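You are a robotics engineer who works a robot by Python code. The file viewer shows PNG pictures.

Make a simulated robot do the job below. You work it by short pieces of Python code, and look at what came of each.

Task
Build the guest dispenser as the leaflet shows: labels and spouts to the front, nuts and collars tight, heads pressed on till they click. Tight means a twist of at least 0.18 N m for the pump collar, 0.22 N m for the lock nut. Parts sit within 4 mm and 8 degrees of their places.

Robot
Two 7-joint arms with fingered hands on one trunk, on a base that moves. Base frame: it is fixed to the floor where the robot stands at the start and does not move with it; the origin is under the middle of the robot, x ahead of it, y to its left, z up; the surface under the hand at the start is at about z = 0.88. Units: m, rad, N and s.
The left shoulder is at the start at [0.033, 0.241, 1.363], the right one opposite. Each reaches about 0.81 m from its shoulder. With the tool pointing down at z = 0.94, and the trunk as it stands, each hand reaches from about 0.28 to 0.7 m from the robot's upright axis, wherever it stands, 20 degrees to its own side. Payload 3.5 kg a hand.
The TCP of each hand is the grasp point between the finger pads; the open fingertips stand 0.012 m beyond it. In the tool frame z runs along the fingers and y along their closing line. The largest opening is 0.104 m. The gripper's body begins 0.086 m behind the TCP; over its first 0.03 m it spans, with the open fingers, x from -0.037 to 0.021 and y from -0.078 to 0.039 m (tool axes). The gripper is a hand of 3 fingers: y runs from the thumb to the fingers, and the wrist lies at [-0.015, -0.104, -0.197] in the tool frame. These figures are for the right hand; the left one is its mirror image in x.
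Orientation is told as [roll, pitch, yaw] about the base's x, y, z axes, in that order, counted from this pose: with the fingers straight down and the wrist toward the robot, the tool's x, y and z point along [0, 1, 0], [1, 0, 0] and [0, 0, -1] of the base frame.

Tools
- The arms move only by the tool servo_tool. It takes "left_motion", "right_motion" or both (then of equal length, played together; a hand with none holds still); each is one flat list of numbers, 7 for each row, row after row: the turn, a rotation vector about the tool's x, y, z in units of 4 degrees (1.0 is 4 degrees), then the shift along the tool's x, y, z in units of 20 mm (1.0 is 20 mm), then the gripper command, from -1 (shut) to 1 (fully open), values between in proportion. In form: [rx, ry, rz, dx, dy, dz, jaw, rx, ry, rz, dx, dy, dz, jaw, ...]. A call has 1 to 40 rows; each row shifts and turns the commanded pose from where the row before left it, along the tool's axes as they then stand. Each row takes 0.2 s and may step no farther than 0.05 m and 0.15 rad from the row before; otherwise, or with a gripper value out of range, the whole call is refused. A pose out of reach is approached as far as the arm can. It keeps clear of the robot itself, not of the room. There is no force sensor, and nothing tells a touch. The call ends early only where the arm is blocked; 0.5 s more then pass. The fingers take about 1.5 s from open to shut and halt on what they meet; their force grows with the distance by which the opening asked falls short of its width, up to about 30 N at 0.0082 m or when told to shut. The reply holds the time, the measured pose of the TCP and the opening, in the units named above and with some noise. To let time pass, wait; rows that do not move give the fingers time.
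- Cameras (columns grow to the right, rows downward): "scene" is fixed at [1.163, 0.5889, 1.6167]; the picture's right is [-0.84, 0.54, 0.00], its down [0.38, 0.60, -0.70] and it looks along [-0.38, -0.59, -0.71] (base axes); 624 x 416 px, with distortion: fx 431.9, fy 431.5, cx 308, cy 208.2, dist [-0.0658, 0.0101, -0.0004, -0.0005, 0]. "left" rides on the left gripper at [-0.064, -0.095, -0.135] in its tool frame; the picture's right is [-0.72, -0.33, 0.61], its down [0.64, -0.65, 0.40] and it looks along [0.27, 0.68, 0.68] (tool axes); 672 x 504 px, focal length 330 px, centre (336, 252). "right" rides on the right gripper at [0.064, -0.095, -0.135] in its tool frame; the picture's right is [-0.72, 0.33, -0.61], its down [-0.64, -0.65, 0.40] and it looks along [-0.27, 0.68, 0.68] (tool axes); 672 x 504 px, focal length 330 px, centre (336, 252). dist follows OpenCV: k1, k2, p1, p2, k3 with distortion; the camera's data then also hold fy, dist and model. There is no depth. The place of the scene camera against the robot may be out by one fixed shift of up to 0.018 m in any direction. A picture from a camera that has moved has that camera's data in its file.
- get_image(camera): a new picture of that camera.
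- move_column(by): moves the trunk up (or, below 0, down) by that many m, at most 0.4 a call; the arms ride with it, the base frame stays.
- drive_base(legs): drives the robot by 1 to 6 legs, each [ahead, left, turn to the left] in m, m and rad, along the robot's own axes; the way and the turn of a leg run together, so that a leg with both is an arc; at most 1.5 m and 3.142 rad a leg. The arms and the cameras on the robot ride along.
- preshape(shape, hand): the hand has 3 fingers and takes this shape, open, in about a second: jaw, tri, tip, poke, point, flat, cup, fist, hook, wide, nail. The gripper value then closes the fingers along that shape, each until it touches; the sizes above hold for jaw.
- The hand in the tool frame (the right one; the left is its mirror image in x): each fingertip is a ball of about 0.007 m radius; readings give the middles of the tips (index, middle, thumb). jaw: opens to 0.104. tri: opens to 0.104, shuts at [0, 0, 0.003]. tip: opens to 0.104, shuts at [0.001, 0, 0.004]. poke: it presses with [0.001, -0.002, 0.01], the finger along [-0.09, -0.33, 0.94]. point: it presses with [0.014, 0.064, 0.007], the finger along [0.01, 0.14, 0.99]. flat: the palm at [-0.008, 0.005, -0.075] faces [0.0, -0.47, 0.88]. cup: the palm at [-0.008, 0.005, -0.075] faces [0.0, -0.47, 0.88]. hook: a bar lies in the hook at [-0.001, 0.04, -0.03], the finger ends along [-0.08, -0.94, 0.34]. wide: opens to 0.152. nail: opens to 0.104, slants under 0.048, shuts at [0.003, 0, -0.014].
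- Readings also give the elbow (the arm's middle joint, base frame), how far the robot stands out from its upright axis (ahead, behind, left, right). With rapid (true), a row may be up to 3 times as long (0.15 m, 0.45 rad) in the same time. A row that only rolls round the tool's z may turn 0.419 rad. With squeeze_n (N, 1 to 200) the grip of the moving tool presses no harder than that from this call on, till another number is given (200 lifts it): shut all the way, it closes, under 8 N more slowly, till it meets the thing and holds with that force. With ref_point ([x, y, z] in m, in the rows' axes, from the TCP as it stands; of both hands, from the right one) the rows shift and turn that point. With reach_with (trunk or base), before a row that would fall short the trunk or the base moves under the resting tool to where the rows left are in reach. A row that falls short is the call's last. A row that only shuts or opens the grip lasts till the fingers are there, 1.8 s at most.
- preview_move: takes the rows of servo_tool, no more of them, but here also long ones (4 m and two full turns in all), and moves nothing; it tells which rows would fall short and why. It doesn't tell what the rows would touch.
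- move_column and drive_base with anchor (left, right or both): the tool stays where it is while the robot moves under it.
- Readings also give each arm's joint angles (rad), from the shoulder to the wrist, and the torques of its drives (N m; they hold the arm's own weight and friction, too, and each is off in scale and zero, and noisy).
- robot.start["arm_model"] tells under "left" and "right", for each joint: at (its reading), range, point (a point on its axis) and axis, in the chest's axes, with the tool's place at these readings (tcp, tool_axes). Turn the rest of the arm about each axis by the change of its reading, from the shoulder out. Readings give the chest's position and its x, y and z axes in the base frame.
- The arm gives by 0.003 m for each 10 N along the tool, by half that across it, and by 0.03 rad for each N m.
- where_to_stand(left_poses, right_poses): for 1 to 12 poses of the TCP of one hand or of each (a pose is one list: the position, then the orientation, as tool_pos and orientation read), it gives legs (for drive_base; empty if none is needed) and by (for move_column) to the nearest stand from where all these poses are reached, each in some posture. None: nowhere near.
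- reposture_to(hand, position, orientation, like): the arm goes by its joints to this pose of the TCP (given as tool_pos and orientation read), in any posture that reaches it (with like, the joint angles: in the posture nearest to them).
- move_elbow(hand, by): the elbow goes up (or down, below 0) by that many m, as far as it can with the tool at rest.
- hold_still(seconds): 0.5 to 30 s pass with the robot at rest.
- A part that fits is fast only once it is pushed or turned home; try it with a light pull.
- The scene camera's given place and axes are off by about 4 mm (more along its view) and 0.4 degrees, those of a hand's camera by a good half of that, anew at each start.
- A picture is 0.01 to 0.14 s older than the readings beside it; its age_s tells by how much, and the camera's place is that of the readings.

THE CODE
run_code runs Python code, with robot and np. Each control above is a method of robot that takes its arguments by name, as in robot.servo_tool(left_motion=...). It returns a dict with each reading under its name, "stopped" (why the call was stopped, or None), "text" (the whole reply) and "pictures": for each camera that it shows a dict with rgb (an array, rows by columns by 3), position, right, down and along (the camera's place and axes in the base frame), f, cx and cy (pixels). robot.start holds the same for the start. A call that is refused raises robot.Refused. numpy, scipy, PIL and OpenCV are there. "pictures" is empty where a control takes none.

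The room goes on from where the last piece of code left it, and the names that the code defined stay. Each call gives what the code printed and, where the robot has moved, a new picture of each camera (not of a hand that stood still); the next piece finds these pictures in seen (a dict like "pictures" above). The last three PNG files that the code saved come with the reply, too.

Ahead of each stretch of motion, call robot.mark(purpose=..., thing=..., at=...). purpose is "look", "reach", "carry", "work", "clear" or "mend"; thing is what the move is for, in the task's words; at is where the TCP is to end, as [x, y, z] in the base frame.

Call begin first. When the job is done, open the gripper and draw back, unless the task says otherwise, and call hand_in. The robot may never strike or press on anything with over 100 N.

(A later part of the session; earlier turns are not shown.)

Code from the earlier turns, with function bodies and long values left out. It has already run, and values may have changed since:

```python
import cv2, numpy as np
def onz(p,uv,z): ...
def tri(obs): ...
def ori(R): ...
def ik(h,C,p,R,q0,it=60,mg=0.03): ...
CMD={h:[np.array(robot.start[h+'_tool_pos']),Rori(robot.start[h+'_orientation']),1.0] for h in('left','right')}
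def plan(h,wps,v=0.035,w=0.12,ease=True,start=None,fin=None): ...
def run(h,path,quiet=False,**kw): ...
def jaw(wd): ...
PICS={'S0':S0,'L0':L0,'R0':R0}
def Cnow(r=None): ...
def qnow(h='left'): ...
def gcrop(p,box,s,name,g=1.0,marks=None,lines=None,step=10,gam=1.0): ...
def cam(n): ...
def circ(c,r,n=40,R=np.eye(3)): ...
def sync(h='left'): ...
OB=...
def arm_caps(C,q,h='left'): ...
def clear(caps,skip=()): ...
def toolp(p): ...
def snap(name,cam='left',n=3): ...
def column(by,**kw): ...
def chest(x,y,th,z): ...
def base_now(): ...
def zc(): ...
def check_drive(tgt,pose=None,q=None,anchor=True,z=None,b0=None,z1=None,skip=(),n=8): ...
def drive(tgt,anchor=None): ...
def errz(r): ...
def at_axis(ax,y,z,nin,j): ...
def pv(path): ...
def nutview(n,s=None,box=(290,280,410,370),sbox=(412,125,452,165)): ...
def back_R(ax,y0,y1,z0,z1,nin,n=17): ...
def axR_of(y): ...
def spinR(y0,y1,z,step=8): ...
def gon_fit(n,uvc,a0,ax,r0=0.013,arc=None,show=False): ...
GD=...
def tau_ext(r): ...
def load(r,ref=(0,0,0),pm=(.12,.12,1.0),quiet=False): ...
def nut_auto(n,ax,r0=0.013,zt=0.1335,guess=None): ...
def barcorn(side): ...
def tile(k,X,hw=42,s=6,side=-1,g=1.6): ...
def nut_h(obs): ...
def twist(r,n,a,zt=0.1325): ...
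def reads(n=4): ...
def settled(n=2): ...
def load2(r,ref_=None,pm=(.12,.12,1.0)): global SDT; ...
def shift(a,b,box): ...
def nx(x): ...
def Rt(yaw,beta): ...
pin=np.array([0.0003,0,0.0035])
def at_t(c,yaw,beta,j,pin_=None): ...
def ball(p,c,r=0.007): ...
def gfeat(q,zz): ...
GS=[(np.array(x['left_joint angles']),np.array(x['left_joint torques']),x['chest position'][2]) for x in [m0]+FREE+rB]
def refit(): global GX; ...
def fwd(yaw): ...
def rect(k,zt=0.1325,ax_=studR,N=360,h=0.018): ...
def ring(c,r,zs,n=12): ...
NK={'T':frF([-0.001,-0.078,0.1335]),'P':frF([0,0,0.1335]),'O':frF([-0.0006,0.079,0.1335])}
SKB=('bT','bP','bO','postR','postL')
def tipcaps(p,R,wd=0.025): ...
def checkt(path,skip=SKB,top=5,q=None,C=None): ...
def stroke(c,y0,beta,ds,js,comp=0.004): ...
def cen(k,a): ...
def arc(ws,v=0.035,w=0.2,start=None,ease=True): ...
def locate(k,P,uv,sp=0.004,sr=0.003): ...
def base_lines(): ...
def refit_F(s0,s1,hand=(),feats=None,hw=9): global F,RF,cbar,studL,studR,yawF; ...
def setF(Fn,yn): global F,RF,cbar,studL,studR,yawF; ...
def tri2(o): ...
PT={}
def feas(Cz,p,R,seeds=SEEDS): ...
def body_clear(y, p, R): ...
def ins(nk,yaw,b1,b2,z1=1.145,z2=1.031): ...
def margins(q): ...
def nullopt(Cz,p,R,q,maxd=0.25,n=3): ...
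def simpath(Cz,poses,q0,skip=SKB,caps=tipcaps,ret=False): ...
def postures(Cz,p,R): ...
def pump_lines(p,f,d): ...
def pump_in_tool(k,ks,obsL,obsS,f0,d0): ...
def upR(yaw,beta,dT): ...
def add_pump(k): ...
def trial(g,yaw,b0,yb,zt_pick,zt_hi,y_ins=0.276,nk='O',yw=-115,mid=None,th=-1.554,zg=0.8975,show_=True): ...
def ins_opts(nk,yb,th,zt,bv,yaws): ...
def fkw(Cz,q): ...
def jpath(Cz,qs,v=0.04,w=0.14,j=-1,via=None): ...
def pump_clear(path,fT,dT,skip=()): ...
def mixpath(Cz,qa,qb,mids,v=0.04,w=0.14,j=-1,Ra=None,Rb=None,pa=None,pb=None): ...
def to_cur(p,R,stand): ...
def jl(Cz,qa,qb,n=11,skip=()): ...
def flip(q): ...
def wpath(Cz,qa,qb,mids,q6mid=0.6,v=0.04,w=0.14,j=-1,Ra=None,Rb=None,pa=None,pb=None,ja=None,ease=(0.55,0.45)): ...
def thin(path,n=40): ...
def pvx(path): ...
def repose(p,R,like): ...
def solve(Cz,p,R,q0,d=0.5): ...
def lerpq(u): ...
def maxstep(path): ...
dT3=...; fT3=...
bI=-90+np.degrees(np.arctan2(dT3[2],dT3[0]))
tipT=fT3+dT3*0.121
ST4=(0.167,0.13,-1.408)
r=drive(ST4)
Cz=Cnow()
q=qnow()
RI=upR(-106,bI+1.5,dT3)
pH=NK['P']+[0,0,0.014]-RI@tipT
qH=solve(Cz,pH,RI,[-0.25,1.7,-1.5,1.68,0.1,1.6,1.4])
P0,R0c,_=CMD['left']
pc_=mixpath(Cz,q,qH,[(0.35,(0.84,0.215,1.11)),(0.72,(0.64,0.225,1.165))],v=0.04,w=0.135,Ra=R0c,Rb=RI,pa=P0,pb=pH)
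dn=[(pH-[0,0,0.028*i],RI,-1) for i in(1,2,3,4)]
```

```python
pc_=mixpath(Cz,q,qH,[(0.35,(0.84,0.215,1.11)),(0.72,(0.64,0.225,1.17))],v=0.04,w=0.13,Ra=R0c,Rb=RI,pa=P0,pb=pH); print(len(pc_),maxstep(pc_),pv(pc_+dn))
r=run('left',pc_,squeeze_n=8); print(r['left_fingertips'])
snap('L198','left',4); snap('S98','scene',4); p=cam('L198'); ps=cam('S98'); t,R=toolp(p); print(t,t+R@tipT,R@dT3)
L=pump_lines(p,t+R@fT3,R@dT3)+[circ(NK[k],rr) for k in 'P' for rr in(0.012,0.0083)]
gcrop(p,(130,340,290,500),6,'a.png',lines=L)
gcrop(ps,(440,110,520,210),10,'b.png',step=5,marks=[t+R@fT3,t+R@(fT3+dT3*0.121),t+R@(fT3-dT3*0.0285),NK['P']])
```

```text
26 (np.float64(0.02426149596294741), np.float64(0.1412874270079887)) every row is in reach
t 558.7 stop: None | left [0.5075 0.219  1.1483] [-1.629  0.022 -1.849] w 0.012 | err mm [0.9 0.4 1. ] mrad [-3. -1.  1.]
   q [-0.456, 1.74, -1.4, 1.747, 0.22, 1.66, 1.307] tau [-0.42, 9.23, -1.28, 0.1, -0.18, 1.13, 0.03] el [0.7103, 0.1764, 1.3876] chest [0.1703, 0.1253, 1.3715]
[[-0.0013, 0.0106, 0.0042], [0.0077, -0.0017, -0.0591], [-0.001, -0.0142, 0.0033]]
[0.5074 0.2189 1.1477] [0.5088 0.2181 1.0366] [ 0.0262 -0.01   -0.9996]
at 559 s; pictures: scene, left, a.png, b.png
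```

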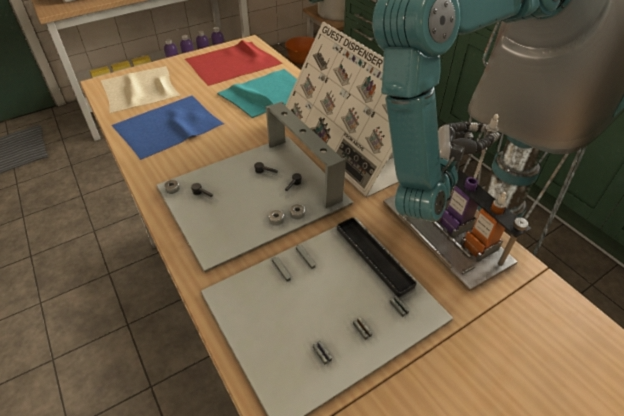

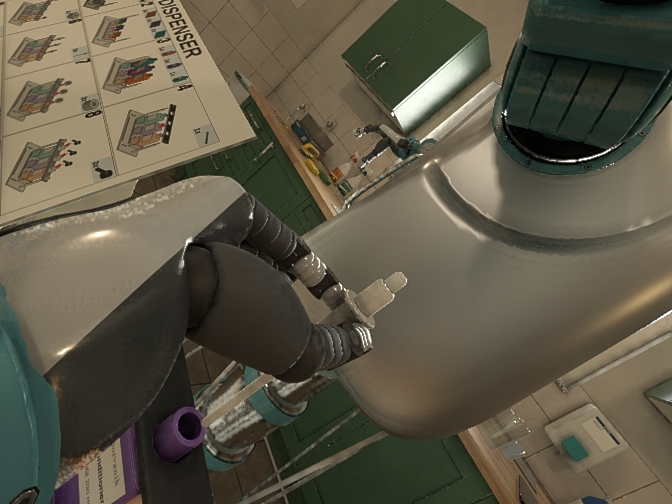

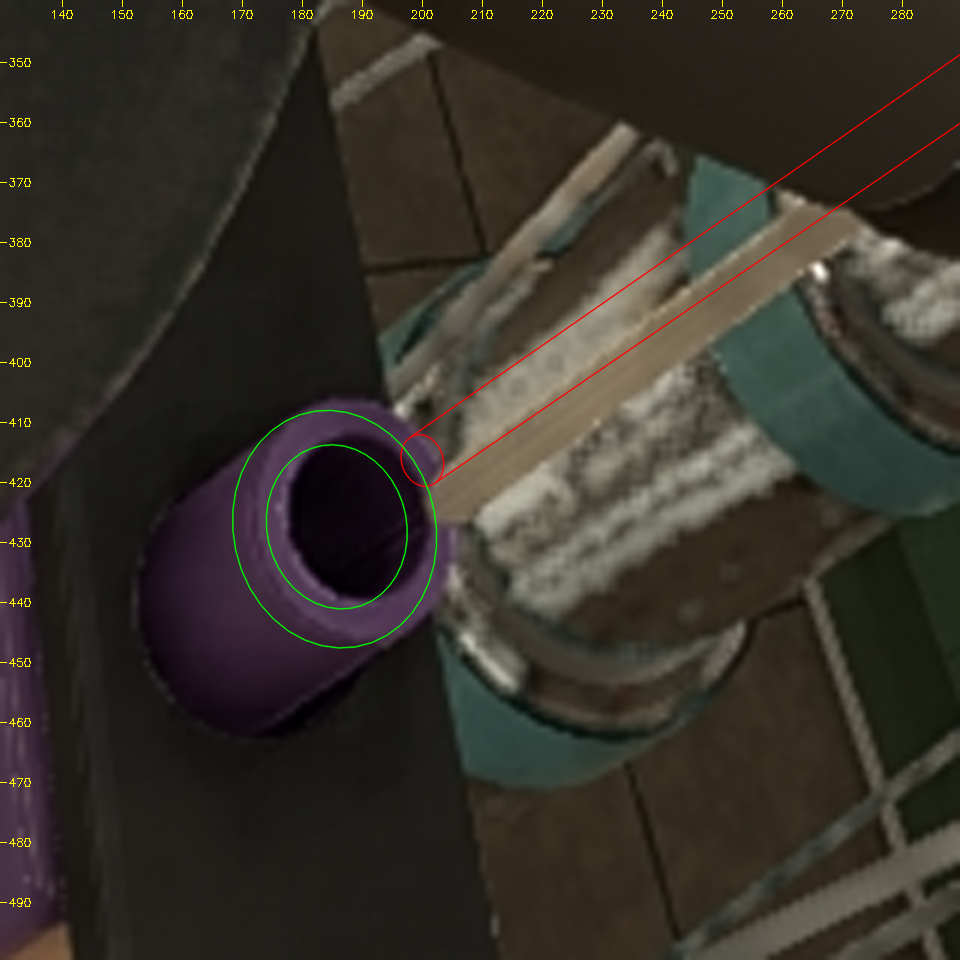

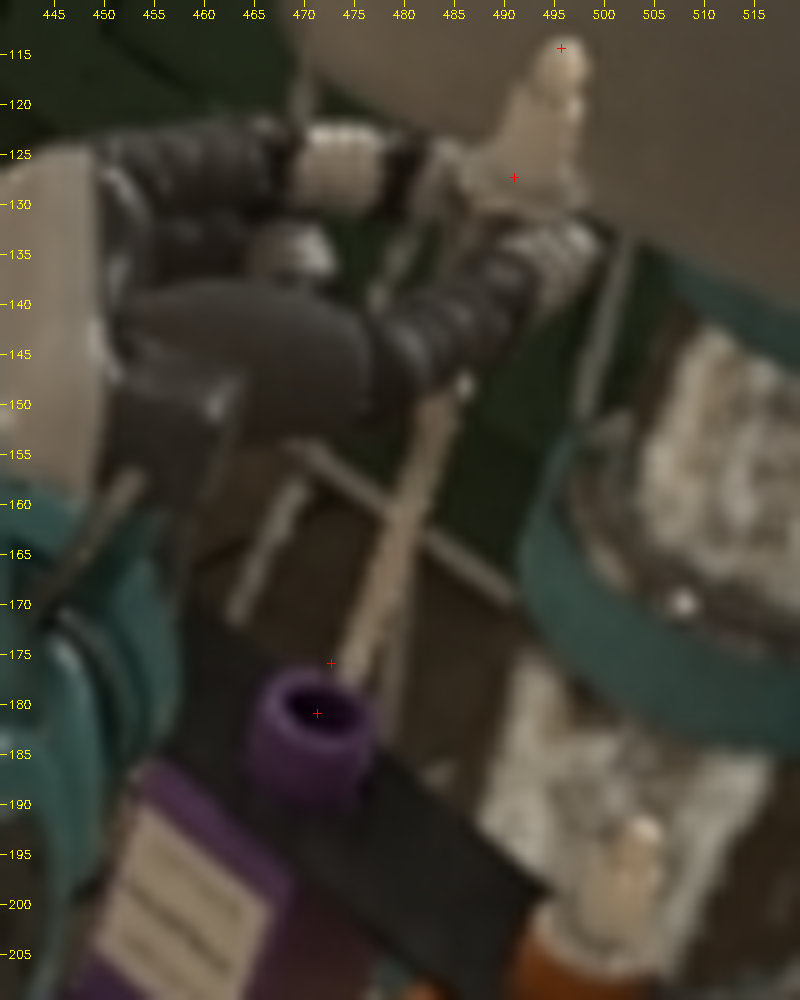

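```python
tp=tri([(p,(204.5,423.3)),(ps,(474.6,177))]); nk=tri([(p,(188.8,426)),(ps,(471.6,180.5))]); print(tp,nk,(tp[0]-nk[0])*1e3)
fT3,dT3=pump_in_tool('L198','S98',{'top':(402,276),'tip':(204.5,423.3)},{'tip':(474.6,177),'top':(496.3,114.7),'fl':(492,127.5)},fT3,dT3)
tipT=fT3+dT3*0.121; print(t+R@tipT,R@dT3)
```

```text
(array([0.5069, 0.2225, 1.0359]), [array([-0.9,  0. ]), array([ 0.2, -0.1])]) (array([0.5058, 0.2178, 1.022 ]), [array([-0.5, -0.1]), array([ 0.1, -0. ])]) [ 1.1075  4.7018 13.9257]
flange [-10.1  -0.3   3.8] dir [ 0.997 -0.009 -0.076] res [ 0.1  0.5 -0.3 -0.2  0.8  0.1 -0.4 -0.8 -0.5 -0.2]
[0.5075 0.2228 1.0371] [ 0.0263  0.0251 -0.9993]
at 559 s; pictures: none, as the robot has not moved
```

```python
nkP=np.array([0.5062,0.218,1.0222])
RI=upR(-106,-94,dT3); print(RI@dT3)
def on_neck(s): return nkP-RI@(fT3+dT3*s)
pts=[on_neck(0.121)+[0,0,0.011],on_neck(0.121)+[0,0,0.001]]; pD=on_neck(0.026); pD[2]=1.0355; print(pD)
robot.mark(purpose='carry',thing='third pump into the purple bottle',at=[float(x) for x in pD])
path=[(pts[0],RI,-1),(pts[1],RI,-1)]+plan('left',[(on_neck(0.045),RI,-1),(pD,RI,-1)],v=0.016,start=(pts[1],RI,-1))
print(len(path),simpath(Cnow(),path,qnow()),pv(path)); r=run('left',path,squeeze_n=8); print(r['left_fingertips'])
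snap('L199','left',3); snap('S99','scene',3); p=cam('L199'); ps=cam('S99'); t,R=toolp(p); print(t)
L=pump_lines(p,t+R@fT3,R@dT3)+[circ(nkP,rr) for rr in(0.012,0.0083)]
gcrop(p,(260,240,420,400),6,'a.png',lines=L)
```

```text
[ 0.0064 -0.0018 -1.    ]
[0.5089 0.2169 1.0355]
10 ((0.3, 6, 8), 'step 0.11', (0.009, 'midt', 'bar', 9), array([-0.36,  1.34, -1.31,  1.3 ,  0.14,  1.71,  1.48])) every row is in reach
t 561.1 stop: None | left [0.5098 0.2177 1.0341] [-1.64  -0.012 -1.847] w 0.012 | err mm [ 0.9  0.8 -1.4] mrad [-3.  0.  3.]
   q [-0.358, 1.335, -1.307, 1.292, 0.143, 1.712, 1.478] tau [-1.68, 10.37, -0.54, -0.02, -0.14, 1.01, -0.03] el [0.6898, 0.217, 1.2774] chest [0.1703, 0.1254, 1.3715]
[[-0.0013, 0.0106, 0.0042], [0.0077, -0.0017, -0.0591], [-0.001, -0.0142, 0.0033]]
[0.5102 0.2177 1.0337]
at 561 s; pictures: scene, left, a.png
```

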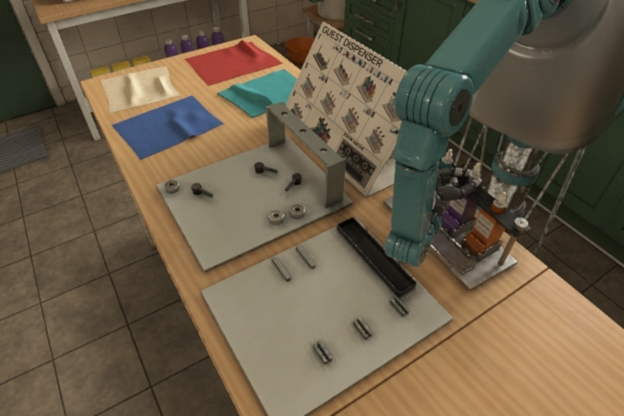

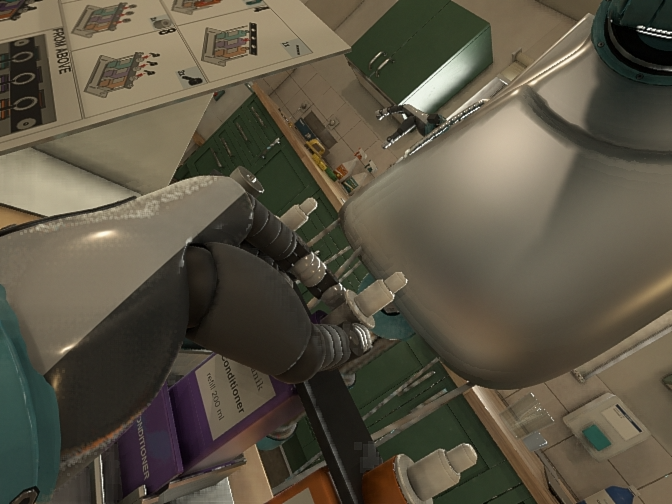

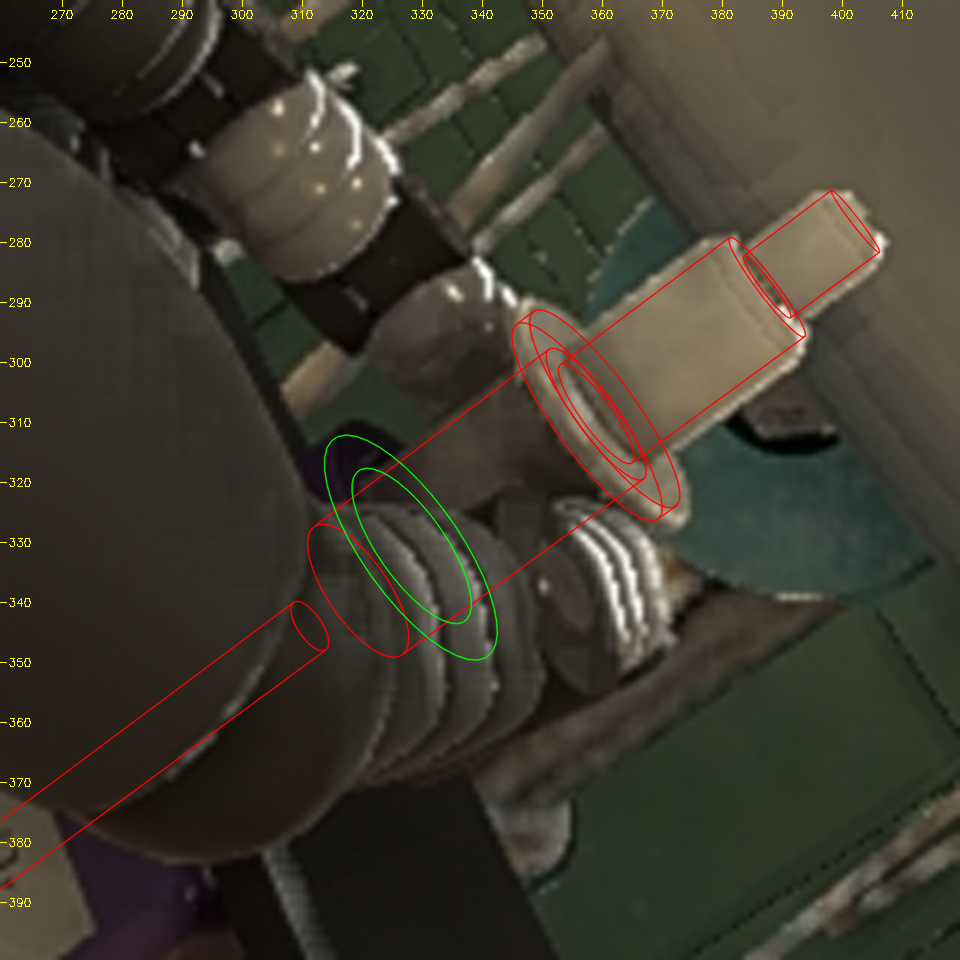

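```python
robot.mark(purpose='clear',thing='pump in the purple bottle',at=[float(x) for x in pD])
r=run('left',[(pD,RI,jaw(w)) for w in(0.015,0.019,0.025,0.031,0.034)],squeeze_n=8); print(r['left_fingertips'])
snap('L200','left',4); snap('S100','scene',3); p=cam('L200'); ps=cam('S100'); t,R=toolp(p); print(t)
L=sum([pump_lines(p,c+[0,0,0.001],np.array([0,0,-1.]))[:12] for c in(nkP,NK['T']-[0.0015,0,0],NK['O']-[0.0015,0,0])],[])
gcrop(p,(220,160,500,504),3.4,'a.png',lines=L)
```

```text
t 563.2 stop: None | left [0.5099 0.2177 1.0343] [-1.638 -0.01  -1.849] w 0.0333 | err mm [ 1.   0.8 -1.2] mrad [-1. -2.  1.]
   q [-0.36, 1.337, -1.307, 1.295, 0.143, 1.71, 1.477] tau [-1.88, 10.03, -0.54, -0.13, -0.08, 1.07, 0.01] el [0.6908, 0.2191, 1.2791] chest [0.1703, 0.1254, 1.3715]
[[-0.0014, 0.0232, 0.0039], [0.0089, -0.0033, -0.047], [0.0, -0.0244, 0.0028]]
[0.5103 0.2177 1.0339]
at 563 s; pictures: scene, left, a.png
```

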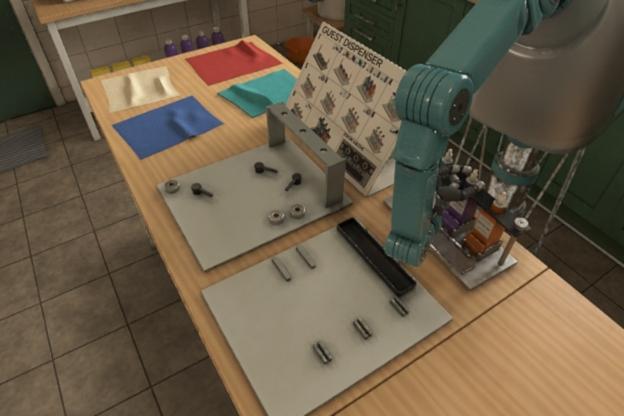

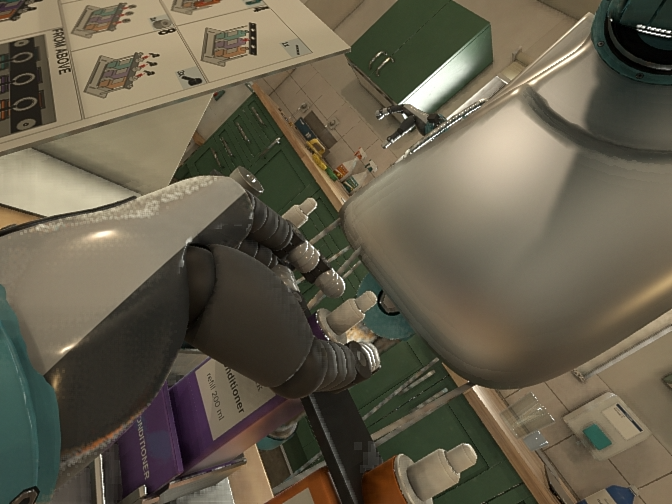

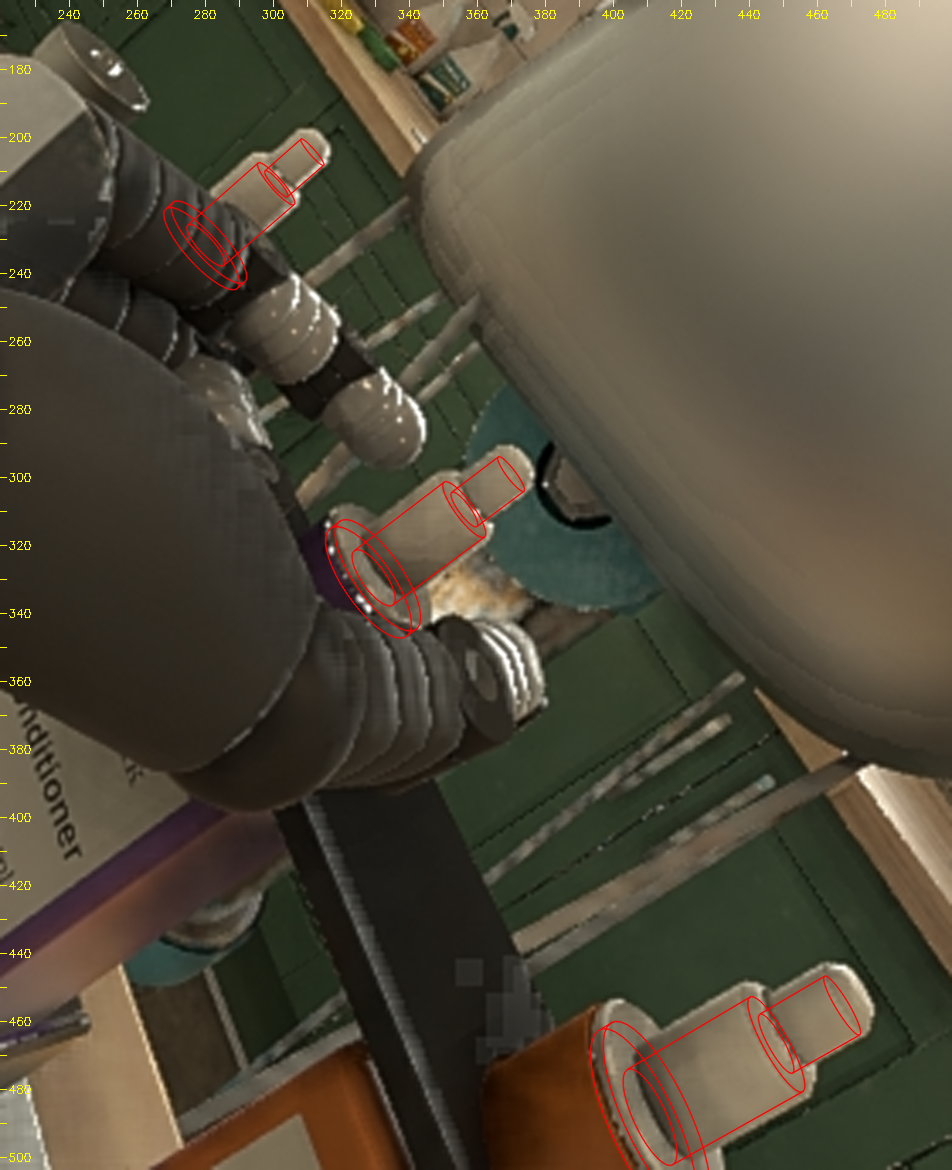

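```python
add_pump('P')
gcrop(cam('L198'),(0,30,130,200),7,'a.png',g=1.3)
gcrop(cam('L183'),(540,0,672,250),4.5,'b.png',g=1.3)
```

```text
at 563 s; pictures: a.png, b.png
```

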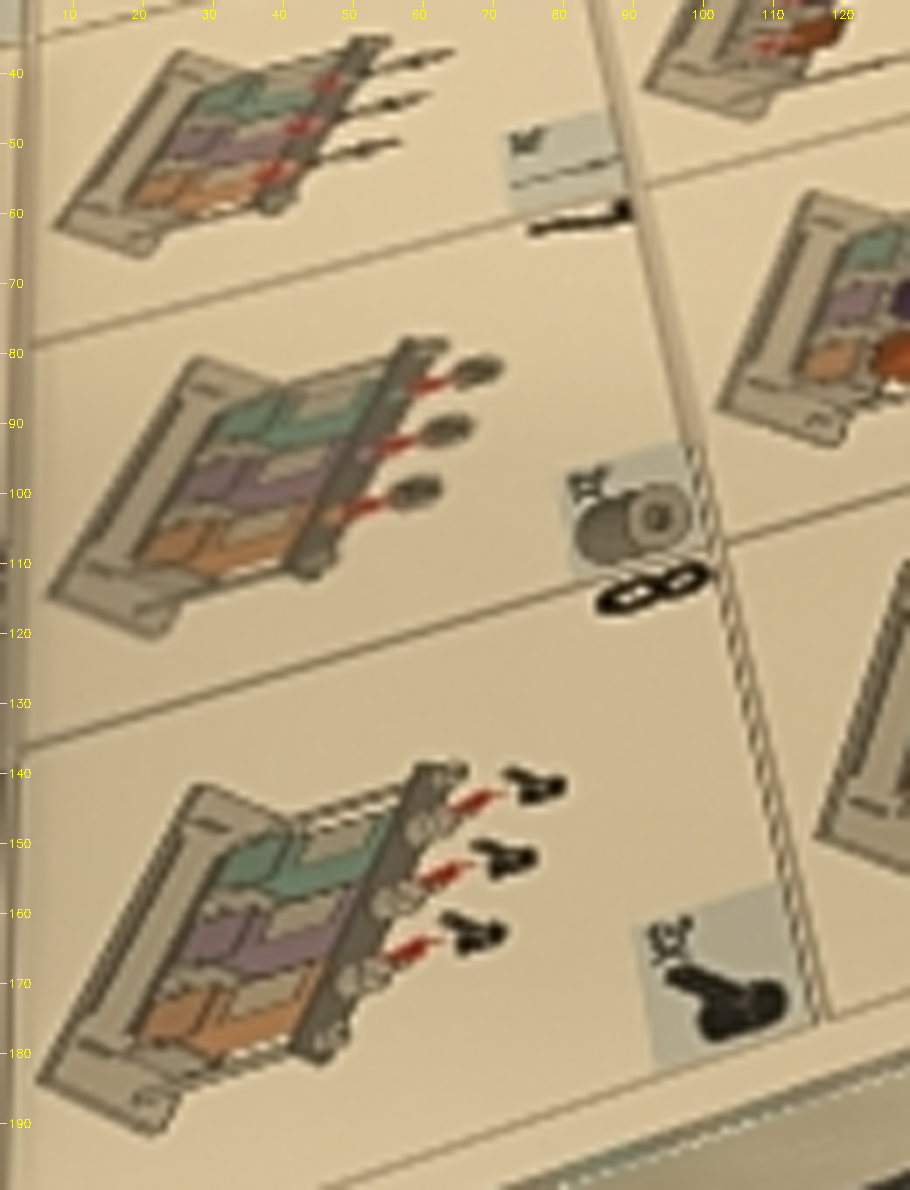

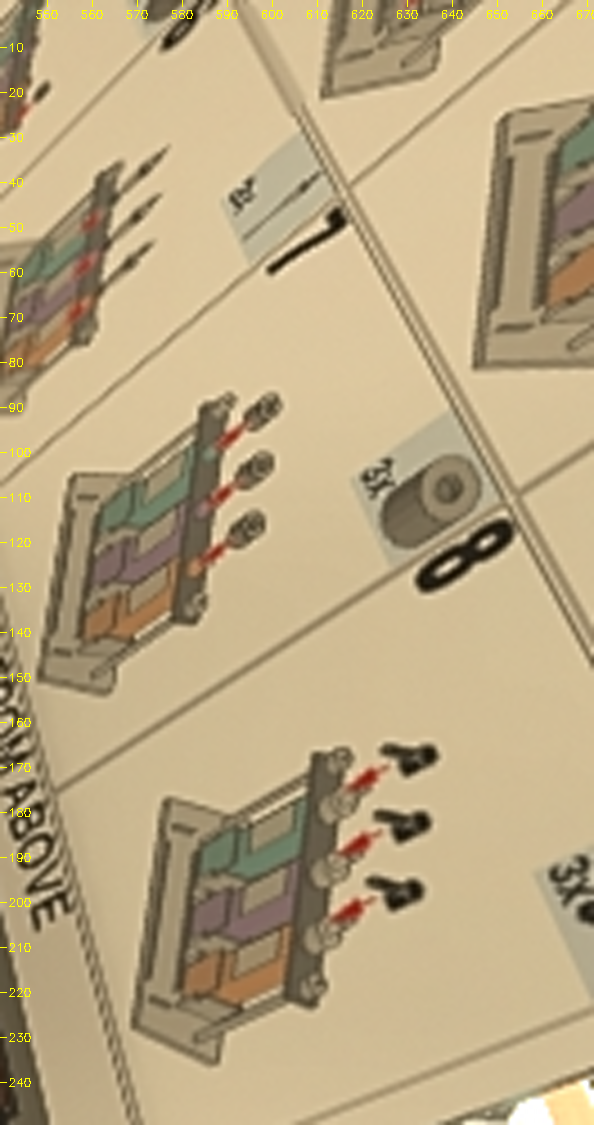

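```python
for k in 'TPO': NK[k]=NK[k]+np.array([-0.0015,0,0.001])
NK['P']=np.array([0.5062,0.218,1.0232])
for k in 'TPO': add_pump(k)
print(NK)
def sweep(C_,a,z,k,wd=0.046):
    # start in the middle of the wrist range and go both ways
    out={}
    seeds=[np.array([0.3,0.9,-0.6,1.9,0.3,-0.9,0.]),np.array([0.1,0.7,0,1.5,0.2,-1.0,0.]),np.array([0.3,1.4,-1.0,1.9,0.8,-0.8,0.])]
    res=[]
    for y0 in(-60,):
        p_,R_,_=at_axis(a,y0,z,pin,0)
        for q in postures(C_,p_,R_):
            lim=[]
            for sg in(1,-1):
                qq=q; y=y0; why=''
                while abs(y-y0)<330:
                    pp,RR,_=at_axis(a,y+sg*10,z,pin,0); q1,ok=ik('left',C_,pp,RR,qq,30)
                    if not ok: why='ik'; break
                    q1=nullopt(C_,pp,RR,q1); m=margins(q1); c=clear(tipcaps(pp,RR,wd)+arm_caps(C_,q1),SKB+('n'+k,'p'+k,'bar'))[0]
                    if m.min()<0.1: why='j%d'%(m.argmin()+1); break
                    if c[0]<0.008: why=c[1]+'-'+c[2]; break
                    qq=q1; y+=sg*10
                lim.append((y,why,np.round(qq,1)))
            res.append((lim[0][0]-lim[1][0],lim))
    return max(res,key=lambda x:x[0]) if res else None
for k in 'OPT':
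    for dy,z in((-0.075,1.56),(-0.075,1.5),(-0.15,1.5),(0.0,1.53)):
        C_=chest(0.167,NK[k][1]+dy,-1.55,z); print(k,dy,z,sweep(C_,NK[k],1.024,k))
```

```text
{'T': array([0.4999, 0.1404, 1.0232]), 'P': array([0.5062, 0.218 , 1.0232]), 'O': array([0.5112, 0.297 , 1.0232])}
O -0.075 1.56 (350, [(20, 'j1', array([-1. ,  0.6, -0.5,  2.1,  2.7,  1.6, -0.4])), (-330, 'j5', array([ 0.5,  0.8, -2.4,  2.1, -2.7,  1.5,  0.9]))])
O -0.075 1.5 (280, [(10, 'j1', array([-1. ,  0.9, -0.8,  2.3,  2.7,  1.7, -0.2])), (-270, 'j4', array([-0. ,  1.4, -1.5,  2.3, -2.3,  1.1,  1.1]))])
O -0.15 1.5 (380, [(20, 'ik', array([-1. ,  1. , -0.9,  2.2,  2.8,  1.7,  0.2])), (-360, 'j6', array([-0.4,  1. , -1.8,  2.1, -0.4, -1.9, -2.8]))])
O 0.0 1.53 (410, [(70, 'j6', array([-0.7, -0.3,  0.4,  2.2,  2.7,  1.9, -0.9])), (-340, 'j5', array([ 0.7,  0.9, -2.3,  2.2, -2.7,  1.7,  0.7]))])
P -0.075 1.56 (350, [(20, 'j1', array([-1. ,  0.6, -0.5,  2.1,  2.7,  1.6, -0.3])), (-330, 'j5', array([ 0.5,  0.8, -2.4,  2.1, -2.7,  1.5,  0.9]))])
P -0.075 1.5 (280, [(10, 'j1', array([-1. ,  0.9, -0.8,  2.3,  2.7,  1.8, -0.2])), (-270, 'j4', array([ 0. ,  1.4, -1.5,  2.3, -2.3,  1.1,  1.1]))])
P -0.15 1.5 (220, [(20, 'j5', array([-1. ,  0.9, -0.9,  2.2,  2.7,  1.7,  0.2])), (-200, 'ik', array([-0.3,  1.5, -1.7,  2. ,  0.8,  0.1, -1.3]))])
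P 0.0 1.53 (420, [(70, 'j6', array([-0.7, -0.3,  0.4,  2.2,  2.7,  1.9, -0.9])), (-350, 'j5', array([ 0.7,  0.8, -2.4,  2.2, -2.8,  1.7,  0.7]))])
T -0.075 1.56 (320, [(20, 'j1', array([-1. ,  0.6, -0.5,  2.1,  2.7,  1.6, -0.3])), (-300, 'cam-leaflet', array([ 0.3,  1. , -2. ,  2.1, -2.5,  1.3,  1. ]))])
T -0.075 1.5 (270, [(10, 'j5', array([-1. ,  0.9, -0.8,  2.3,  2.7,  1.8, -0.2])), (-260, 'j4', array([-0. ,  1.4, -1.5,  2.3, -2.3,  1. ,  1.2]))])
T -0.15 1.5 (320, [(20, 'j5', array([-1. ,  0.9, -1. ,  2.2,  2.7,  1.7,  0.2])), (-300, 'cam-leaflet', array([-0.1,  1.2, -1.7,  2.3,  0.3, -1.4, -2.1]))])
T 0.0 1.53 (330, [(30, 'cam-leaflet', array([-1. , -0. , -0. ,  2.2,  2.6,  1.6, -1. ])), (-300, 'cam-leaflet', array([ 0.5,  1.1, -1.9,  2.2, -2.3,  1.4,  0.9]))])
at 563 s; pictures: none, as the robot has not moved
```

```python
def yaw_of(R): return np.degrees(ori(R)[2])
print(PICS['L150'].keys())
for i in range(118,174):
    k='L%d'%i
    if k in PICS:
        p_=PICS[k]; t,R=p_['tool']; print(k,np.round(t,3),'yaw %.0f tilt %.0f'%(yaw_of(R),np.degrees(np.arccos(-R[2,2]))),np.round(p_.get('q',[]),2),np.round(p_['tips'][[0,2]]*1e3,1).tolist())
print(len(GD),len(GS))
for q,t,z in GS: print(np.round(q,2),z)
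```

```text
dict_keys(['position', 'right', 'down', 'along', 'f', 'cx', 'cy', 'age_s', 'rgb', 'f32', 'tool', 'cam', 'cmd', 'tips', 'raw'])
L118 [0.501 0.085 1.019] yaw 157 tilt 0 [] [[-6.0, 14.1, 3.5], [-2.4, -16.0, 1.6]]
L119 [0.5   0.086 1.019] yaw 156 tilt 0 [] [[-5.0, 24.9, 4.2], [-0.4, -24.9, 3.1]]
L120 [0.496 0.087 1.018] yaw -162 tilt 0 [] [[-6.1, 23.3, 4.0], [-0.4, -24.9, 3.1]]
L121 [0.496 0.091 1.018] yaw 160 tilt 1 [] [[-4.9, 7.4, 1.2], [-10.5, 3.1, -4.0]]
L122 [0.5   0.086 1.018] yaw 160 tilt 0 [] [[-6.1, 24.1, 4.2], [0.5, -24.2, 2.6]]
L123 [0.502 0.083 1.02 ] yaw -124 tilt 1 [] [[-5.2, 23.4, 4.4], [5.2, -26.3, 3.7]]
L124 [0.504 0.083 1.022] yaw -124 tilt 1 [] [[-6.3, 24.1, 3.9], [2.1, -26.5, 3.3]]
L125 [0.502 0.085 1.03 ] yaw -124 tilt 0 [] [[-5.5, 26.8, 3.0], [-1.2, -28.1, 2.4]]
L126 [0.498 0.082 1.023] yaw -124 tilt 0 [] [[-5.5, 23.8, 4.2], [0.1, -22.9, 2.8]]
L127 [0.498 0.085 1.021] yaw -160 tilt 0 [] [[-5.7, 14.4, 3.4], [-1.6, -15.9, 2.1]]
L128 [0.5   0.085 1.021] yaw 155 tilt 0 [] [[-6.9, 14.3, 3.5], [-0.1, -15.9, 1.7]]
L129 [0.497 0.083 1.022] yaw -124 tilt 0 [] [[-6.0, 23.0, 3.9], [-0.1, -25.4, 3.3]]
L130 [0.499 0.083 1.022] yaw -170 tilt 0 [] [[-6.1, 13.9, 3.6], [-1.2, -16.4, 2.8]]
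L131 [0.5   0.085 1.021] yaw 152 tilt 0 [] [[-5.6, 14.0, 4.6], [0.4, -16.7, 2.8]]
L132 [0.498 0.08  1.023] yaw 0 tilt 0 [] [[-5.3, 24.1, 3.9], [0.1, -24.1, 3.0]]
L133 [0.497 0.082 1.022] yaw -60 tilt 0 [] [[-7.1, 16.0, 4.1], [-1.7, -15.9, 2.8]]
L134 [0.498 0.087 1.021] yaw -130 tilt 0 [] [[-6.7, 15.1, 4.0], [0.1, -16.6, 2.9]]
L135 [0.501 0.084 1.02 ] yaw 156 tilt 0 [] [[-6.0, 14.7, 4.0], [0.1, -16.6, 2.9]]
L136 [0.497 0.083 1.022] yaw -124 tilt 0 [] [[-6.9, 23.5, 3.9], [0.4, -24.9, 3.5]]
L137 [0.501 0.086 1.022] yaw -175 tilt 0 [] [[-6.4, 14.8, 3.5], [0.0, -15.3, 2.6]]
L138 [0.501 0.084 1.021] yaw 151 tilt 0 [] [[-6.8, 14.1, 3.6], [1.2, -14.8, 1.2]]
L139 [0.498 0.084 1.021] yaw -124 tilt 0 [] [[-5.3, 22.6, 4.0], [0.2, -23.5, 3.4]]
L140 [0.499 0.086 1.02 ] yaw -175 tilt 0 [] [[-6.8, 13.2, 2.8], [-1.2, -15.7, 1.3]]
L141 [0.501 0.086 1.023] yaw 150 tilt 0 [] [[-6.6, 12.4, 2.5], [-3.4, -15.3, 1.8]]
L142 [0.497 0.085 1.022] yaw -128 tilt 0 [] [[-6.3, 22.4, 3.9], [1.1, -25.1, 2.3]]
L143 [0.497 0.086 1.021] yaw -162 tilt 0 [] [[-7.2, 11.8, 3.0], [-4.8, -13.5, 1.2]]
L144 [0.499 0.082 1.021] yaw -135 tilt 0 [] [[-6.5, 22.8, 3.7], [0.0, -24.0, 2.4]]
L145 [0.498 0.083 1.02 ] yaw -152 tilt 0 [] [[-5.4, 13.9, 3.6], [-3.1, -16.7, 3.1]]
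L146 [0.498 0.088 1.02 ] yaw -166 tilt 1 [] [[-5.5, 9.3, 2.0], [-2.9, -12.6, 2.6]]
L147 [0.498 0.081 1.022] yaw -160 tilt 0 [] [[-5.5, 23.3, 4.1], [-0.1, -25.2, 2.7]]
L148 [0.499 0.078 1.02 ] yaw 179 tilt 0 [] [[-5.2, 15.4, 4.5], [-4.1, -16.7, 2.9]]
L149 [0.5   0.076 1.021] yaw -164 tilt 0 [] [[-5.9, 24.0, 3.9], [-0.2, -25.2, 3.6]]
L150 [0.5   0.076 1.022] yaw 175 tilt 1 [] [[-0.8, 17.5, 4.3], [-1.8, -14.2, 3.2]]
L151 [0.498 0.093 1.056] yaw -178 tilt 25 [] [[0.7, 57.3, 1.9], [-0.2, -58.8, 2.0]]
L152 [0.499 0.087 1.02 ] yaw -170 tilt 55 [] [[0.0, 24.5, 4.5], [-0.8, -27.4, 2.3]]
L153 [0.491 0.074 1.024] yaw 168 tilt 56 [] [[-2.3, 2.6, 2.0], [5.2, 4.4, -4.2]]
L154 [0.499 0.094 1.046] yaw -178 tilt 30 [] [[0.0, 27.7, 4.4], [0.8, -28.5, 3.2]]
L155 [0.497 0.085 1.019] yaw -172 tilt 55 [] [[0.2, 25.2, 3.6], [0.5, -26.1, 3.3]]
L156 [0.498 0.093 1.045] yaw -178 tilt 30 [] [[0.1, 27.9, 4.0], [0.1, -28.3, 2.9]]
L157 [0.499 0.087 1.019] yaw 164 tilt 55 [] [[0.3, 14.8, 4.4], [0.5, -18.2, 2.4]]
L158 [0.498 0.094 1.045] yaw -178 tilt 30 [] [[0.0, 27.2, 4.6], [0.2, -28.5, 3.0]]
L159 [0.498 0.093 1.045] yaw -178 tilt 30 [] [[0.0, 27.2, 4.6], [0.2, -28.5, 3.0]]
L161 [0.497 0.087 1.022] yaw -164 tilt 60 [] [[-0.9, 24.6, 3.9], [0.4, -24.5, 2.7]]
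L163 [0.516 0.351 1.023] yaw -12 tilt 0 [] [[-0.1, 23.5, 3.5], [-0.3, -24.3, 2.0]]
L164 [0.518 0.351 1.022] yaw -32 tilt 0 [] [[0.4, 16.3, 4.3], [-0.6, -18.2, 1.7]]
L165 [0.518 0.352 1.021] yaw -175 tilt 0 [] [[0.4, 16.3, 4.3], [-0.7, -16.9, 3.0]]
L166 [0.517 0.352 1.023] yaw 15 tilt 0 [] [[0.4, 16.3, 4.3], [-0.7, -16.9, 3.0]]
L167 [0.519 0.351 1.022] yaw -110 tilt 0 [] [[1.2, 24.7, 3.5], [0.4, -23.9, 2.8]]
L169 [0.52  0.356 1.04 ] yaw 145 tilt 36 [] [[-0.9, 26.4, 4.0], [-0.7, -25.4, 3.3]]
L170 [0.52  0.356 1.04 ] yaw 145 tilt 36 [] [[-0.9, 26.4, 4.0], [-0.7, -25.4, 3.3]]
L171 [0.511 0.356 1.021] yaw 178 tilt 60 [] [[-0.3, 23.8, 3.8], [0.2, -23.4, 3.7]]
L172 [0.514 0.358 1.041] yaw 145 tilt 36 [] [[-0.3, 25.9, 4.3], [0.3, -27.6, 2.6]]
L173 [0.513 0.353 1.019] yaw 178 tilt 60 [] [[0.1, 22.6, 3.3], [-0.1, -22.8, 2.4]]
22 6
[ 0.81  1.25 -2.03  1.71 -0.17  0.19  0.77] 1.5609
[-0.66  0.94 -0.55  1.6   0.57  0.53 -1.26] 1.5603
[-0.33  1.34 -0.91  1.85  0.43  0.22 -0.64] 1.5609
[-0.33  1.34 -0.91  1.85  0.43  0.22 -0.64] 1.5609
[-0.64  0.94 -0.56  1.58  0.5   0.53 -1.2 ] 1.5625
[-0.39  1.32 -0.83  1.86  0.35  0.2  -0.57] 1.5605
at 563 s; pictures: none, as the robot has not moved
```

```python
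for q,t,z in GD:
    C_=chest(0.167,0.276,-1.554,z); p_,R_=fkw(C_,np.array(q)); print(np.round(q,2),z,np.round(p_,2),round(yaw_of(R_)))
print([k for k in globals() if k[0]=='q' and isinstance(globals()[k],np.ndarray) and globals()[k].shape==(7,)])
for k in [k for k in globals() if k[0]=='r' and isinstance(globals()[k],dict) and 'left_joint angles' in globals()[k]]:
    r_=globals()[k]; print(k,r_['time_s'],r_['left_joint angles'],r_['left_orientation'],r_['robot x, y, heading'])
```

```text
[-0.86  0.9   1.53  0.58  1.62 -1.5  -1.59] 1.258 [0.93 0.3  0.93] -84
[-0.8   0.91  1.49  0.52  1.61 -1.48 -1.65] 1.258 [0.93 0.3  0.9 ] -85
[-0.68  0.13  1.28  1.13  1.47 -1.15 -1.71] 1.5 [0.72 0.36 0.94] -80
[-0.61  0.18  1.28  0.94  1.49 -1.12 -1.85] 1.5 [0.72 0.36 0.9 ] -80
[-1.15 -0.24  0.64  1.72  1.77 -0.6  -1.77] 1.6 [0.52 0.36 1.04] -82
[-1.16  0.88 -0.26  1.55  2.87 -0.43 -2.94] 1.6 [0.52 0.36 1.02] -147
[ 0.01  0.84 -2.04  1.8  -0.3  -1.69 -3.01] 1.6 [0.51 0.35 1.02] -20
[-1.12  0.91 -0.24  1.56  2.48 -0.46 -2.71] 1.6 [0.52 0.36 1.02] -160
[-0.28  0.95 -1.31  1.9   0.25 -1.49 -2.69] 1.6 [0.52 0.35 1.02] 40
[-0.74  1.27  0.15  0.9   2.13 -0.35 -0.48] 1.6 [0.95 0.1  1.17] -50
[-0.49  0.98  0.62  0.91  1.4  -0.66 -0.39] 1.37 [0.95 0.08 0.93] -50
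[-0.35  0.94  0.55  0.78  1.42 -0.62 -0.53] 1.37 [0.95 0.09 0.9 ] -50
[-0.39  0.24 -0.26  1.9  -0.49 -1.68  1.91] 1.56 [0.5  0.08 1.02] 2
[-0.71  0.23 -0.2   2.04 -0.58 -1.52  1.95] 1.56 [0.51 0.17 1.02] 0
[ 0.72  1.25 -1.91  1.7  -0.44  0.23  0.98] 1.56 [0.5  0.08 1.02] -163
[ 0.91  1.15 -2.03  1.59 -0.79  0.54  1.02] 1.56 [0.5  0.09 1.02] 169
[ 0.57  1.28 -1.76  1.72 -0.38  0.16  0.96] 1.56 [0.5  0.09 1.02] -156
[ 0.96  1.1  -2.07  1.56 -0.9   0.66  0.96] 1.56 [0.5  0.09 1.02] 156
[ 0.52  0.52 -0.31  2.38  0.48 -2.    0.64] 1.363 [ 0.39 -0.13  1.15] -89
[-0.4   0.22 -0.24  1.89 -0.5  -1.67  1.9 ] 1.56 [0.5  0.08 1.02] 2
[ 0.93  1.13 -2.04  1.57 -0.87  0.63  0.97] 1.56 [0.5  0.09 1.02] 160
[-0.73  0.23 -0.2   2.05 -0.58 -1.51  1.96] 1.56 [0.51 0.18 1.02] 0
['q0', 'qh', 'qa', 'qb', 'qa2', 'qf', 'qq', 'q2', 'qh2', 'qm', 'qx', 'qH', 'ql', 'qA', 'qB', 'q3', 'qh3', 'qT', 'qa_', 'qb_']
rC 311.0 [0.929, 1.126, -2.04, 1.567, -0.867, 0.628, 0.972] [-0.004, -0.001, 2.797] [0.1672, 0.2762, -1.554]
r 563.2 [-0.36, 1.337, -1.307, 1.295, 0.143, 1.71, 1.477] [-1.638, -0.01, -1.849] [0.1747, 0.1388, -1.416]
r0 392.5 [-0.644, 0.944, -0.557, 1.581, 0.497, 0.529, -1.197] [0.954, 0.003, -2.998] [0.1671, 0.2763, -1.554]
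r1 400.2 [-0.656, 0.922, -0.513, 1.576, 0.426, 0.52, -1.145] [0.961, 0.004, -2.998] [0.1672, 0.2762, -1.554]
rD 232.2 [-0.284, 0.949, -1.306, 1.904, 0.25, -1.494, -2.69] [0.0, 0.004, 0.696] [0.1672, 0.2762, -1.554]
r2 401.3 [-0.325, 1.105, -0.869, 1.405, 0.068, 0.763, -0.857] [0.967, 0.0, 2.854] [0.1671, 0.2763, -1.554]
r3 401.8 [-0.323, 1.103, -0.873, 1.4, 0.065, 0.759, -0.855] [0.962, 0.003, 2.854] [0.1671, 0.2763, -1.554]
at 563 s; pictures: none, as the robot has not moved
```

```python
Cz=Cnow(); q=qnow(); print(base_now(),zc())
for k,uv in(('L188',None),): pass
c1=np.r_[PT['c1'][:2],0.9007]
for yw in(-70,-90,-110):
    pc1,Rc1,_=at_axis(c1,yw,0.9007,pin,0)
    for qq in postures(Cz,pc1,Rc1): print(yw,np.round(qq,2),round(margins(qq).min(),2),clear(tipcaps(pc1,Rc1,0.046)+arm_caps(Cz,qq))[0])
```

```text
[ 0.1747  0.1388 -1.416 ] 1.3715
-70 [-0.38  0.48  0.81  1.52  0.99 -1.01 -0.64] 0.77 (0.027, 'cam', 'beam')
-70 [-0.29  0.4   0.9   1.52 -2.23  1.11  2.42] 0.59 (-0.0, 'upper', 'pP')
-70 [ 0.1   1.6  -1.26  1.52  1.72  0.27  0.04] 0.88 (0.027, 'cam', 'beam')
-90 [-0.4   0.63  0.73  1.35  1.31 -1.08 -1.05] 0.75 (0.041, 'palm', 'legL')
-90 [-0.43  0.66  0.7   1.35 -1.79  1.03  2.1 ] 0.72 (0.041, 'palm', 'legL')
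-90 [ 0.23  1.57 -1.37  1.35 -2.47 -0.4  -2.35] 0.39 (0.041, 'palm', 'legL')
-90 [ 0.14  1.57 -1.28  1.35  0.67  0.39  0.79] 1.0 (0.041, 'palm', 'legL')
-110 [-0.36  0.81  0.57  1.14  1.58 -1.18 -1.44] 0.79 (0.04, 'palm', 'beam')
-110 [-0.47  0.94  0.41  1.14 -1.32  1.02  1.68] 0.68 (0.04, 'palm', 'beam')
-110 [ 0.15  1.49 -1.19  1.14  0.13  0.66  0.99] 1.08 (0.04, 'palm', 'beam')
-110 [ 1.17  1.47 -2.37  1.14 -2.74 -0.69 -2.3 ] 0.13 (0.04, 'palm', 'beam')
at 563 s; pictures: none, as the robot has not moved
```

```python
YC=-100
pc1,Rc1,_=at_axis(c1,YC,0.9007,pin,0); hv=pc1+[0,0.004,0.05]
P0,R0c,j0=CMD['left']; bk=-R0c[:,2].copy(); bk[2]=0; bk/=np.linalg.norm(bk)
path=plan('left',[(P0+bk*0.035+[0,0,0.008],R0c,j0),((0.60,0.18,1.065),Rt(-104,-75),jaw(0.04)),((0.70,0.12,1.04),Rt(-102,-40),jaw(0.046)),((0.785,0.03,0.985),Rt(YC,-8),jaw(0.046)),(hv,Rc1,jaw(0.046))],v=0.035,w=0.13)
print(len(path),simpath(Cz,path,q),pv(path))
robot.mark(purpose='reach',thing='first collar',at=[float(x) for x in pc1])
r=run('left',path)
snap('L201','left',4); snap('S101','scene',4); p=cam('L201')
gcrop(p,(300,220,560,440),4,'a.png',lines=[circ(PT['c1'],0.017),circ(PT['c2'],0.017),circ(PT['h1'],0.0115)])
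```

```text
16 ((0.22, 6, 1), 'step 0.25', (0.023, 'idx2', 'beam', 11), array([ 0.21,  1.7 , -1.32,  1.41,  0.4 ,  0.51,  0.95])) every row is in reach
t 566.9 stop: None | left [ 0.8006 -0.0086  0.95  ] [ 0.002  0.    -1.744] w 0.045 | err mm [ 1.4  1.5 -0.7] mrad [-0. -2.  1.]
   q [-0.155, 1.719, -1.023, 1.408, 0.562, 0.541, 0.833] tau [3.29, 13.0, 2.29, -1.5, 0.35, 0.49, 0.04] el [0.7131, 0.1688, 1.3876] chest [0.1703, 0.1255, 1.3715]
at 567 s; pictures: scene, left, a.png
```

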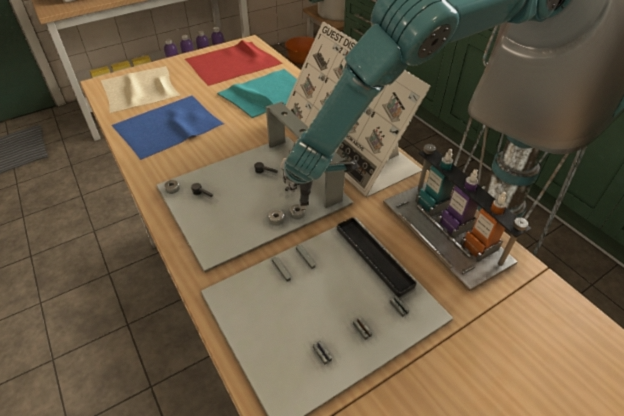

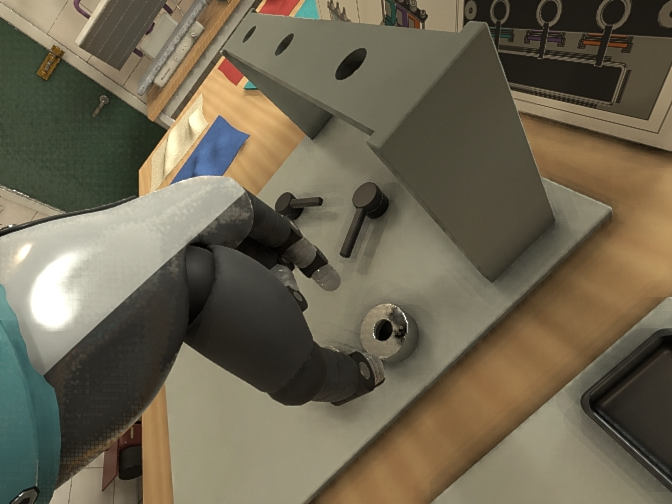

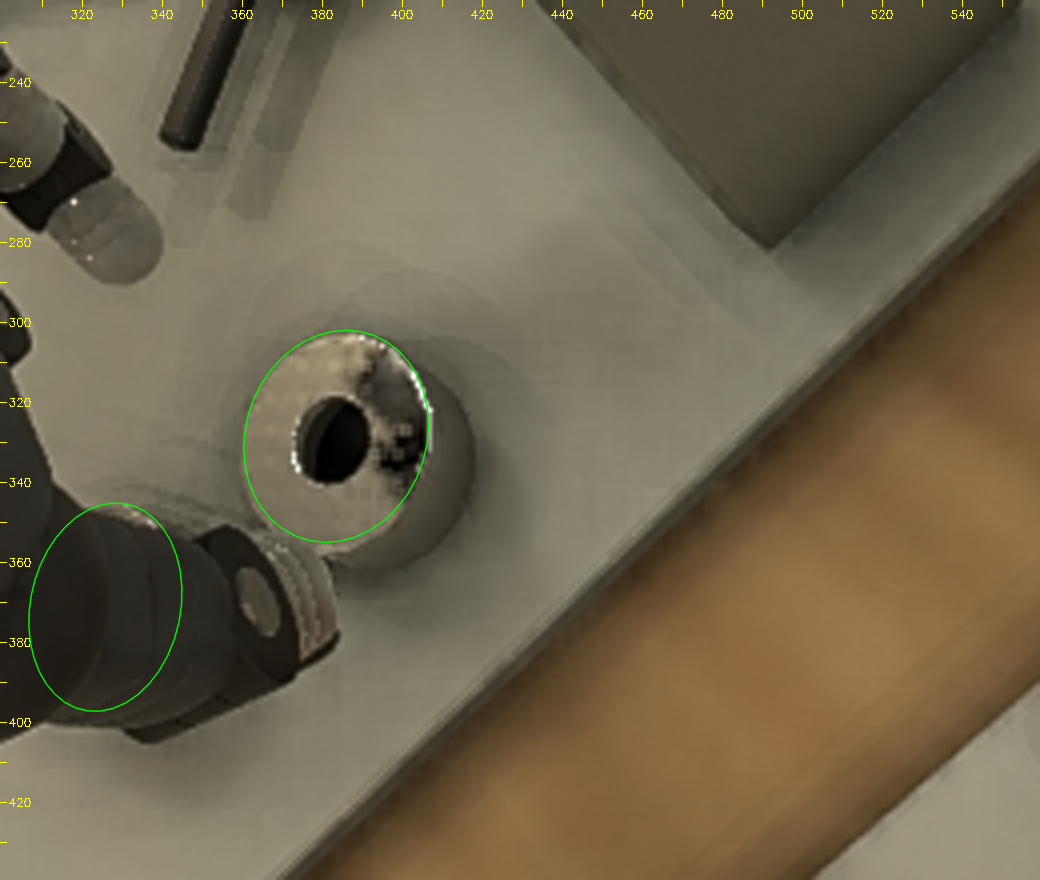

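```python
cc=onz(p,(383.5,329.5),0.9035); print(cc)
pc1,Rc1,_=at_axis(cc,YC,0.9005,pin,0)
path=plan('left',[(pc1+[0,0,0.018],Rc1,jaw(0.048)),(pc1,Rc1,jaw(0.046))],v=0.016)+[(pc1,Rc1,jaw(0.042)),(pc1,Rc1,-1)]
print(pv(path)); r=run('left',path,squeeze_n=12); print(r['left_fingertips'])
snap('L202','left',4); p=cam('L202'); t,R=toolp(p); print(t)
gcrop(p,(270,240,430,400),6,'a.png',lines=[circ(cc,0.0173),circ(cc,0.007),circ(cc-[0,0,0.0158],0.0173)])
```

```text
[ 0.7996 -0.0127  0.9035]
every row is in reach
t 570.4 stop: None | left [ 0.7987 -0.0123  0.9008] [ 0.002 -0.002 -1.744] w 0.0253 | err mm [-0.6  0.3  0.3] mrad [-2. -2.  1.]
   q [-0.148, 1.531, -0.942, 1.25, 0.346, 0.515, 0.942] tau [3.18, 12.56, 3.01, -1.47, 0.23, 0.51, 0.1] el [0.7106, 0.1813, 1.3318] chest [0.1703, 0.1254, 1.3715]
[[-0.0005, 0.0192, 0.0037], [0.0083, -0.0038, -0.0572], [-0.0003, -0.0232, 0.003]]
[ 0.7994 -0.0121  0.901 ]
at 570 s; pictures: scene, left, a.png
```

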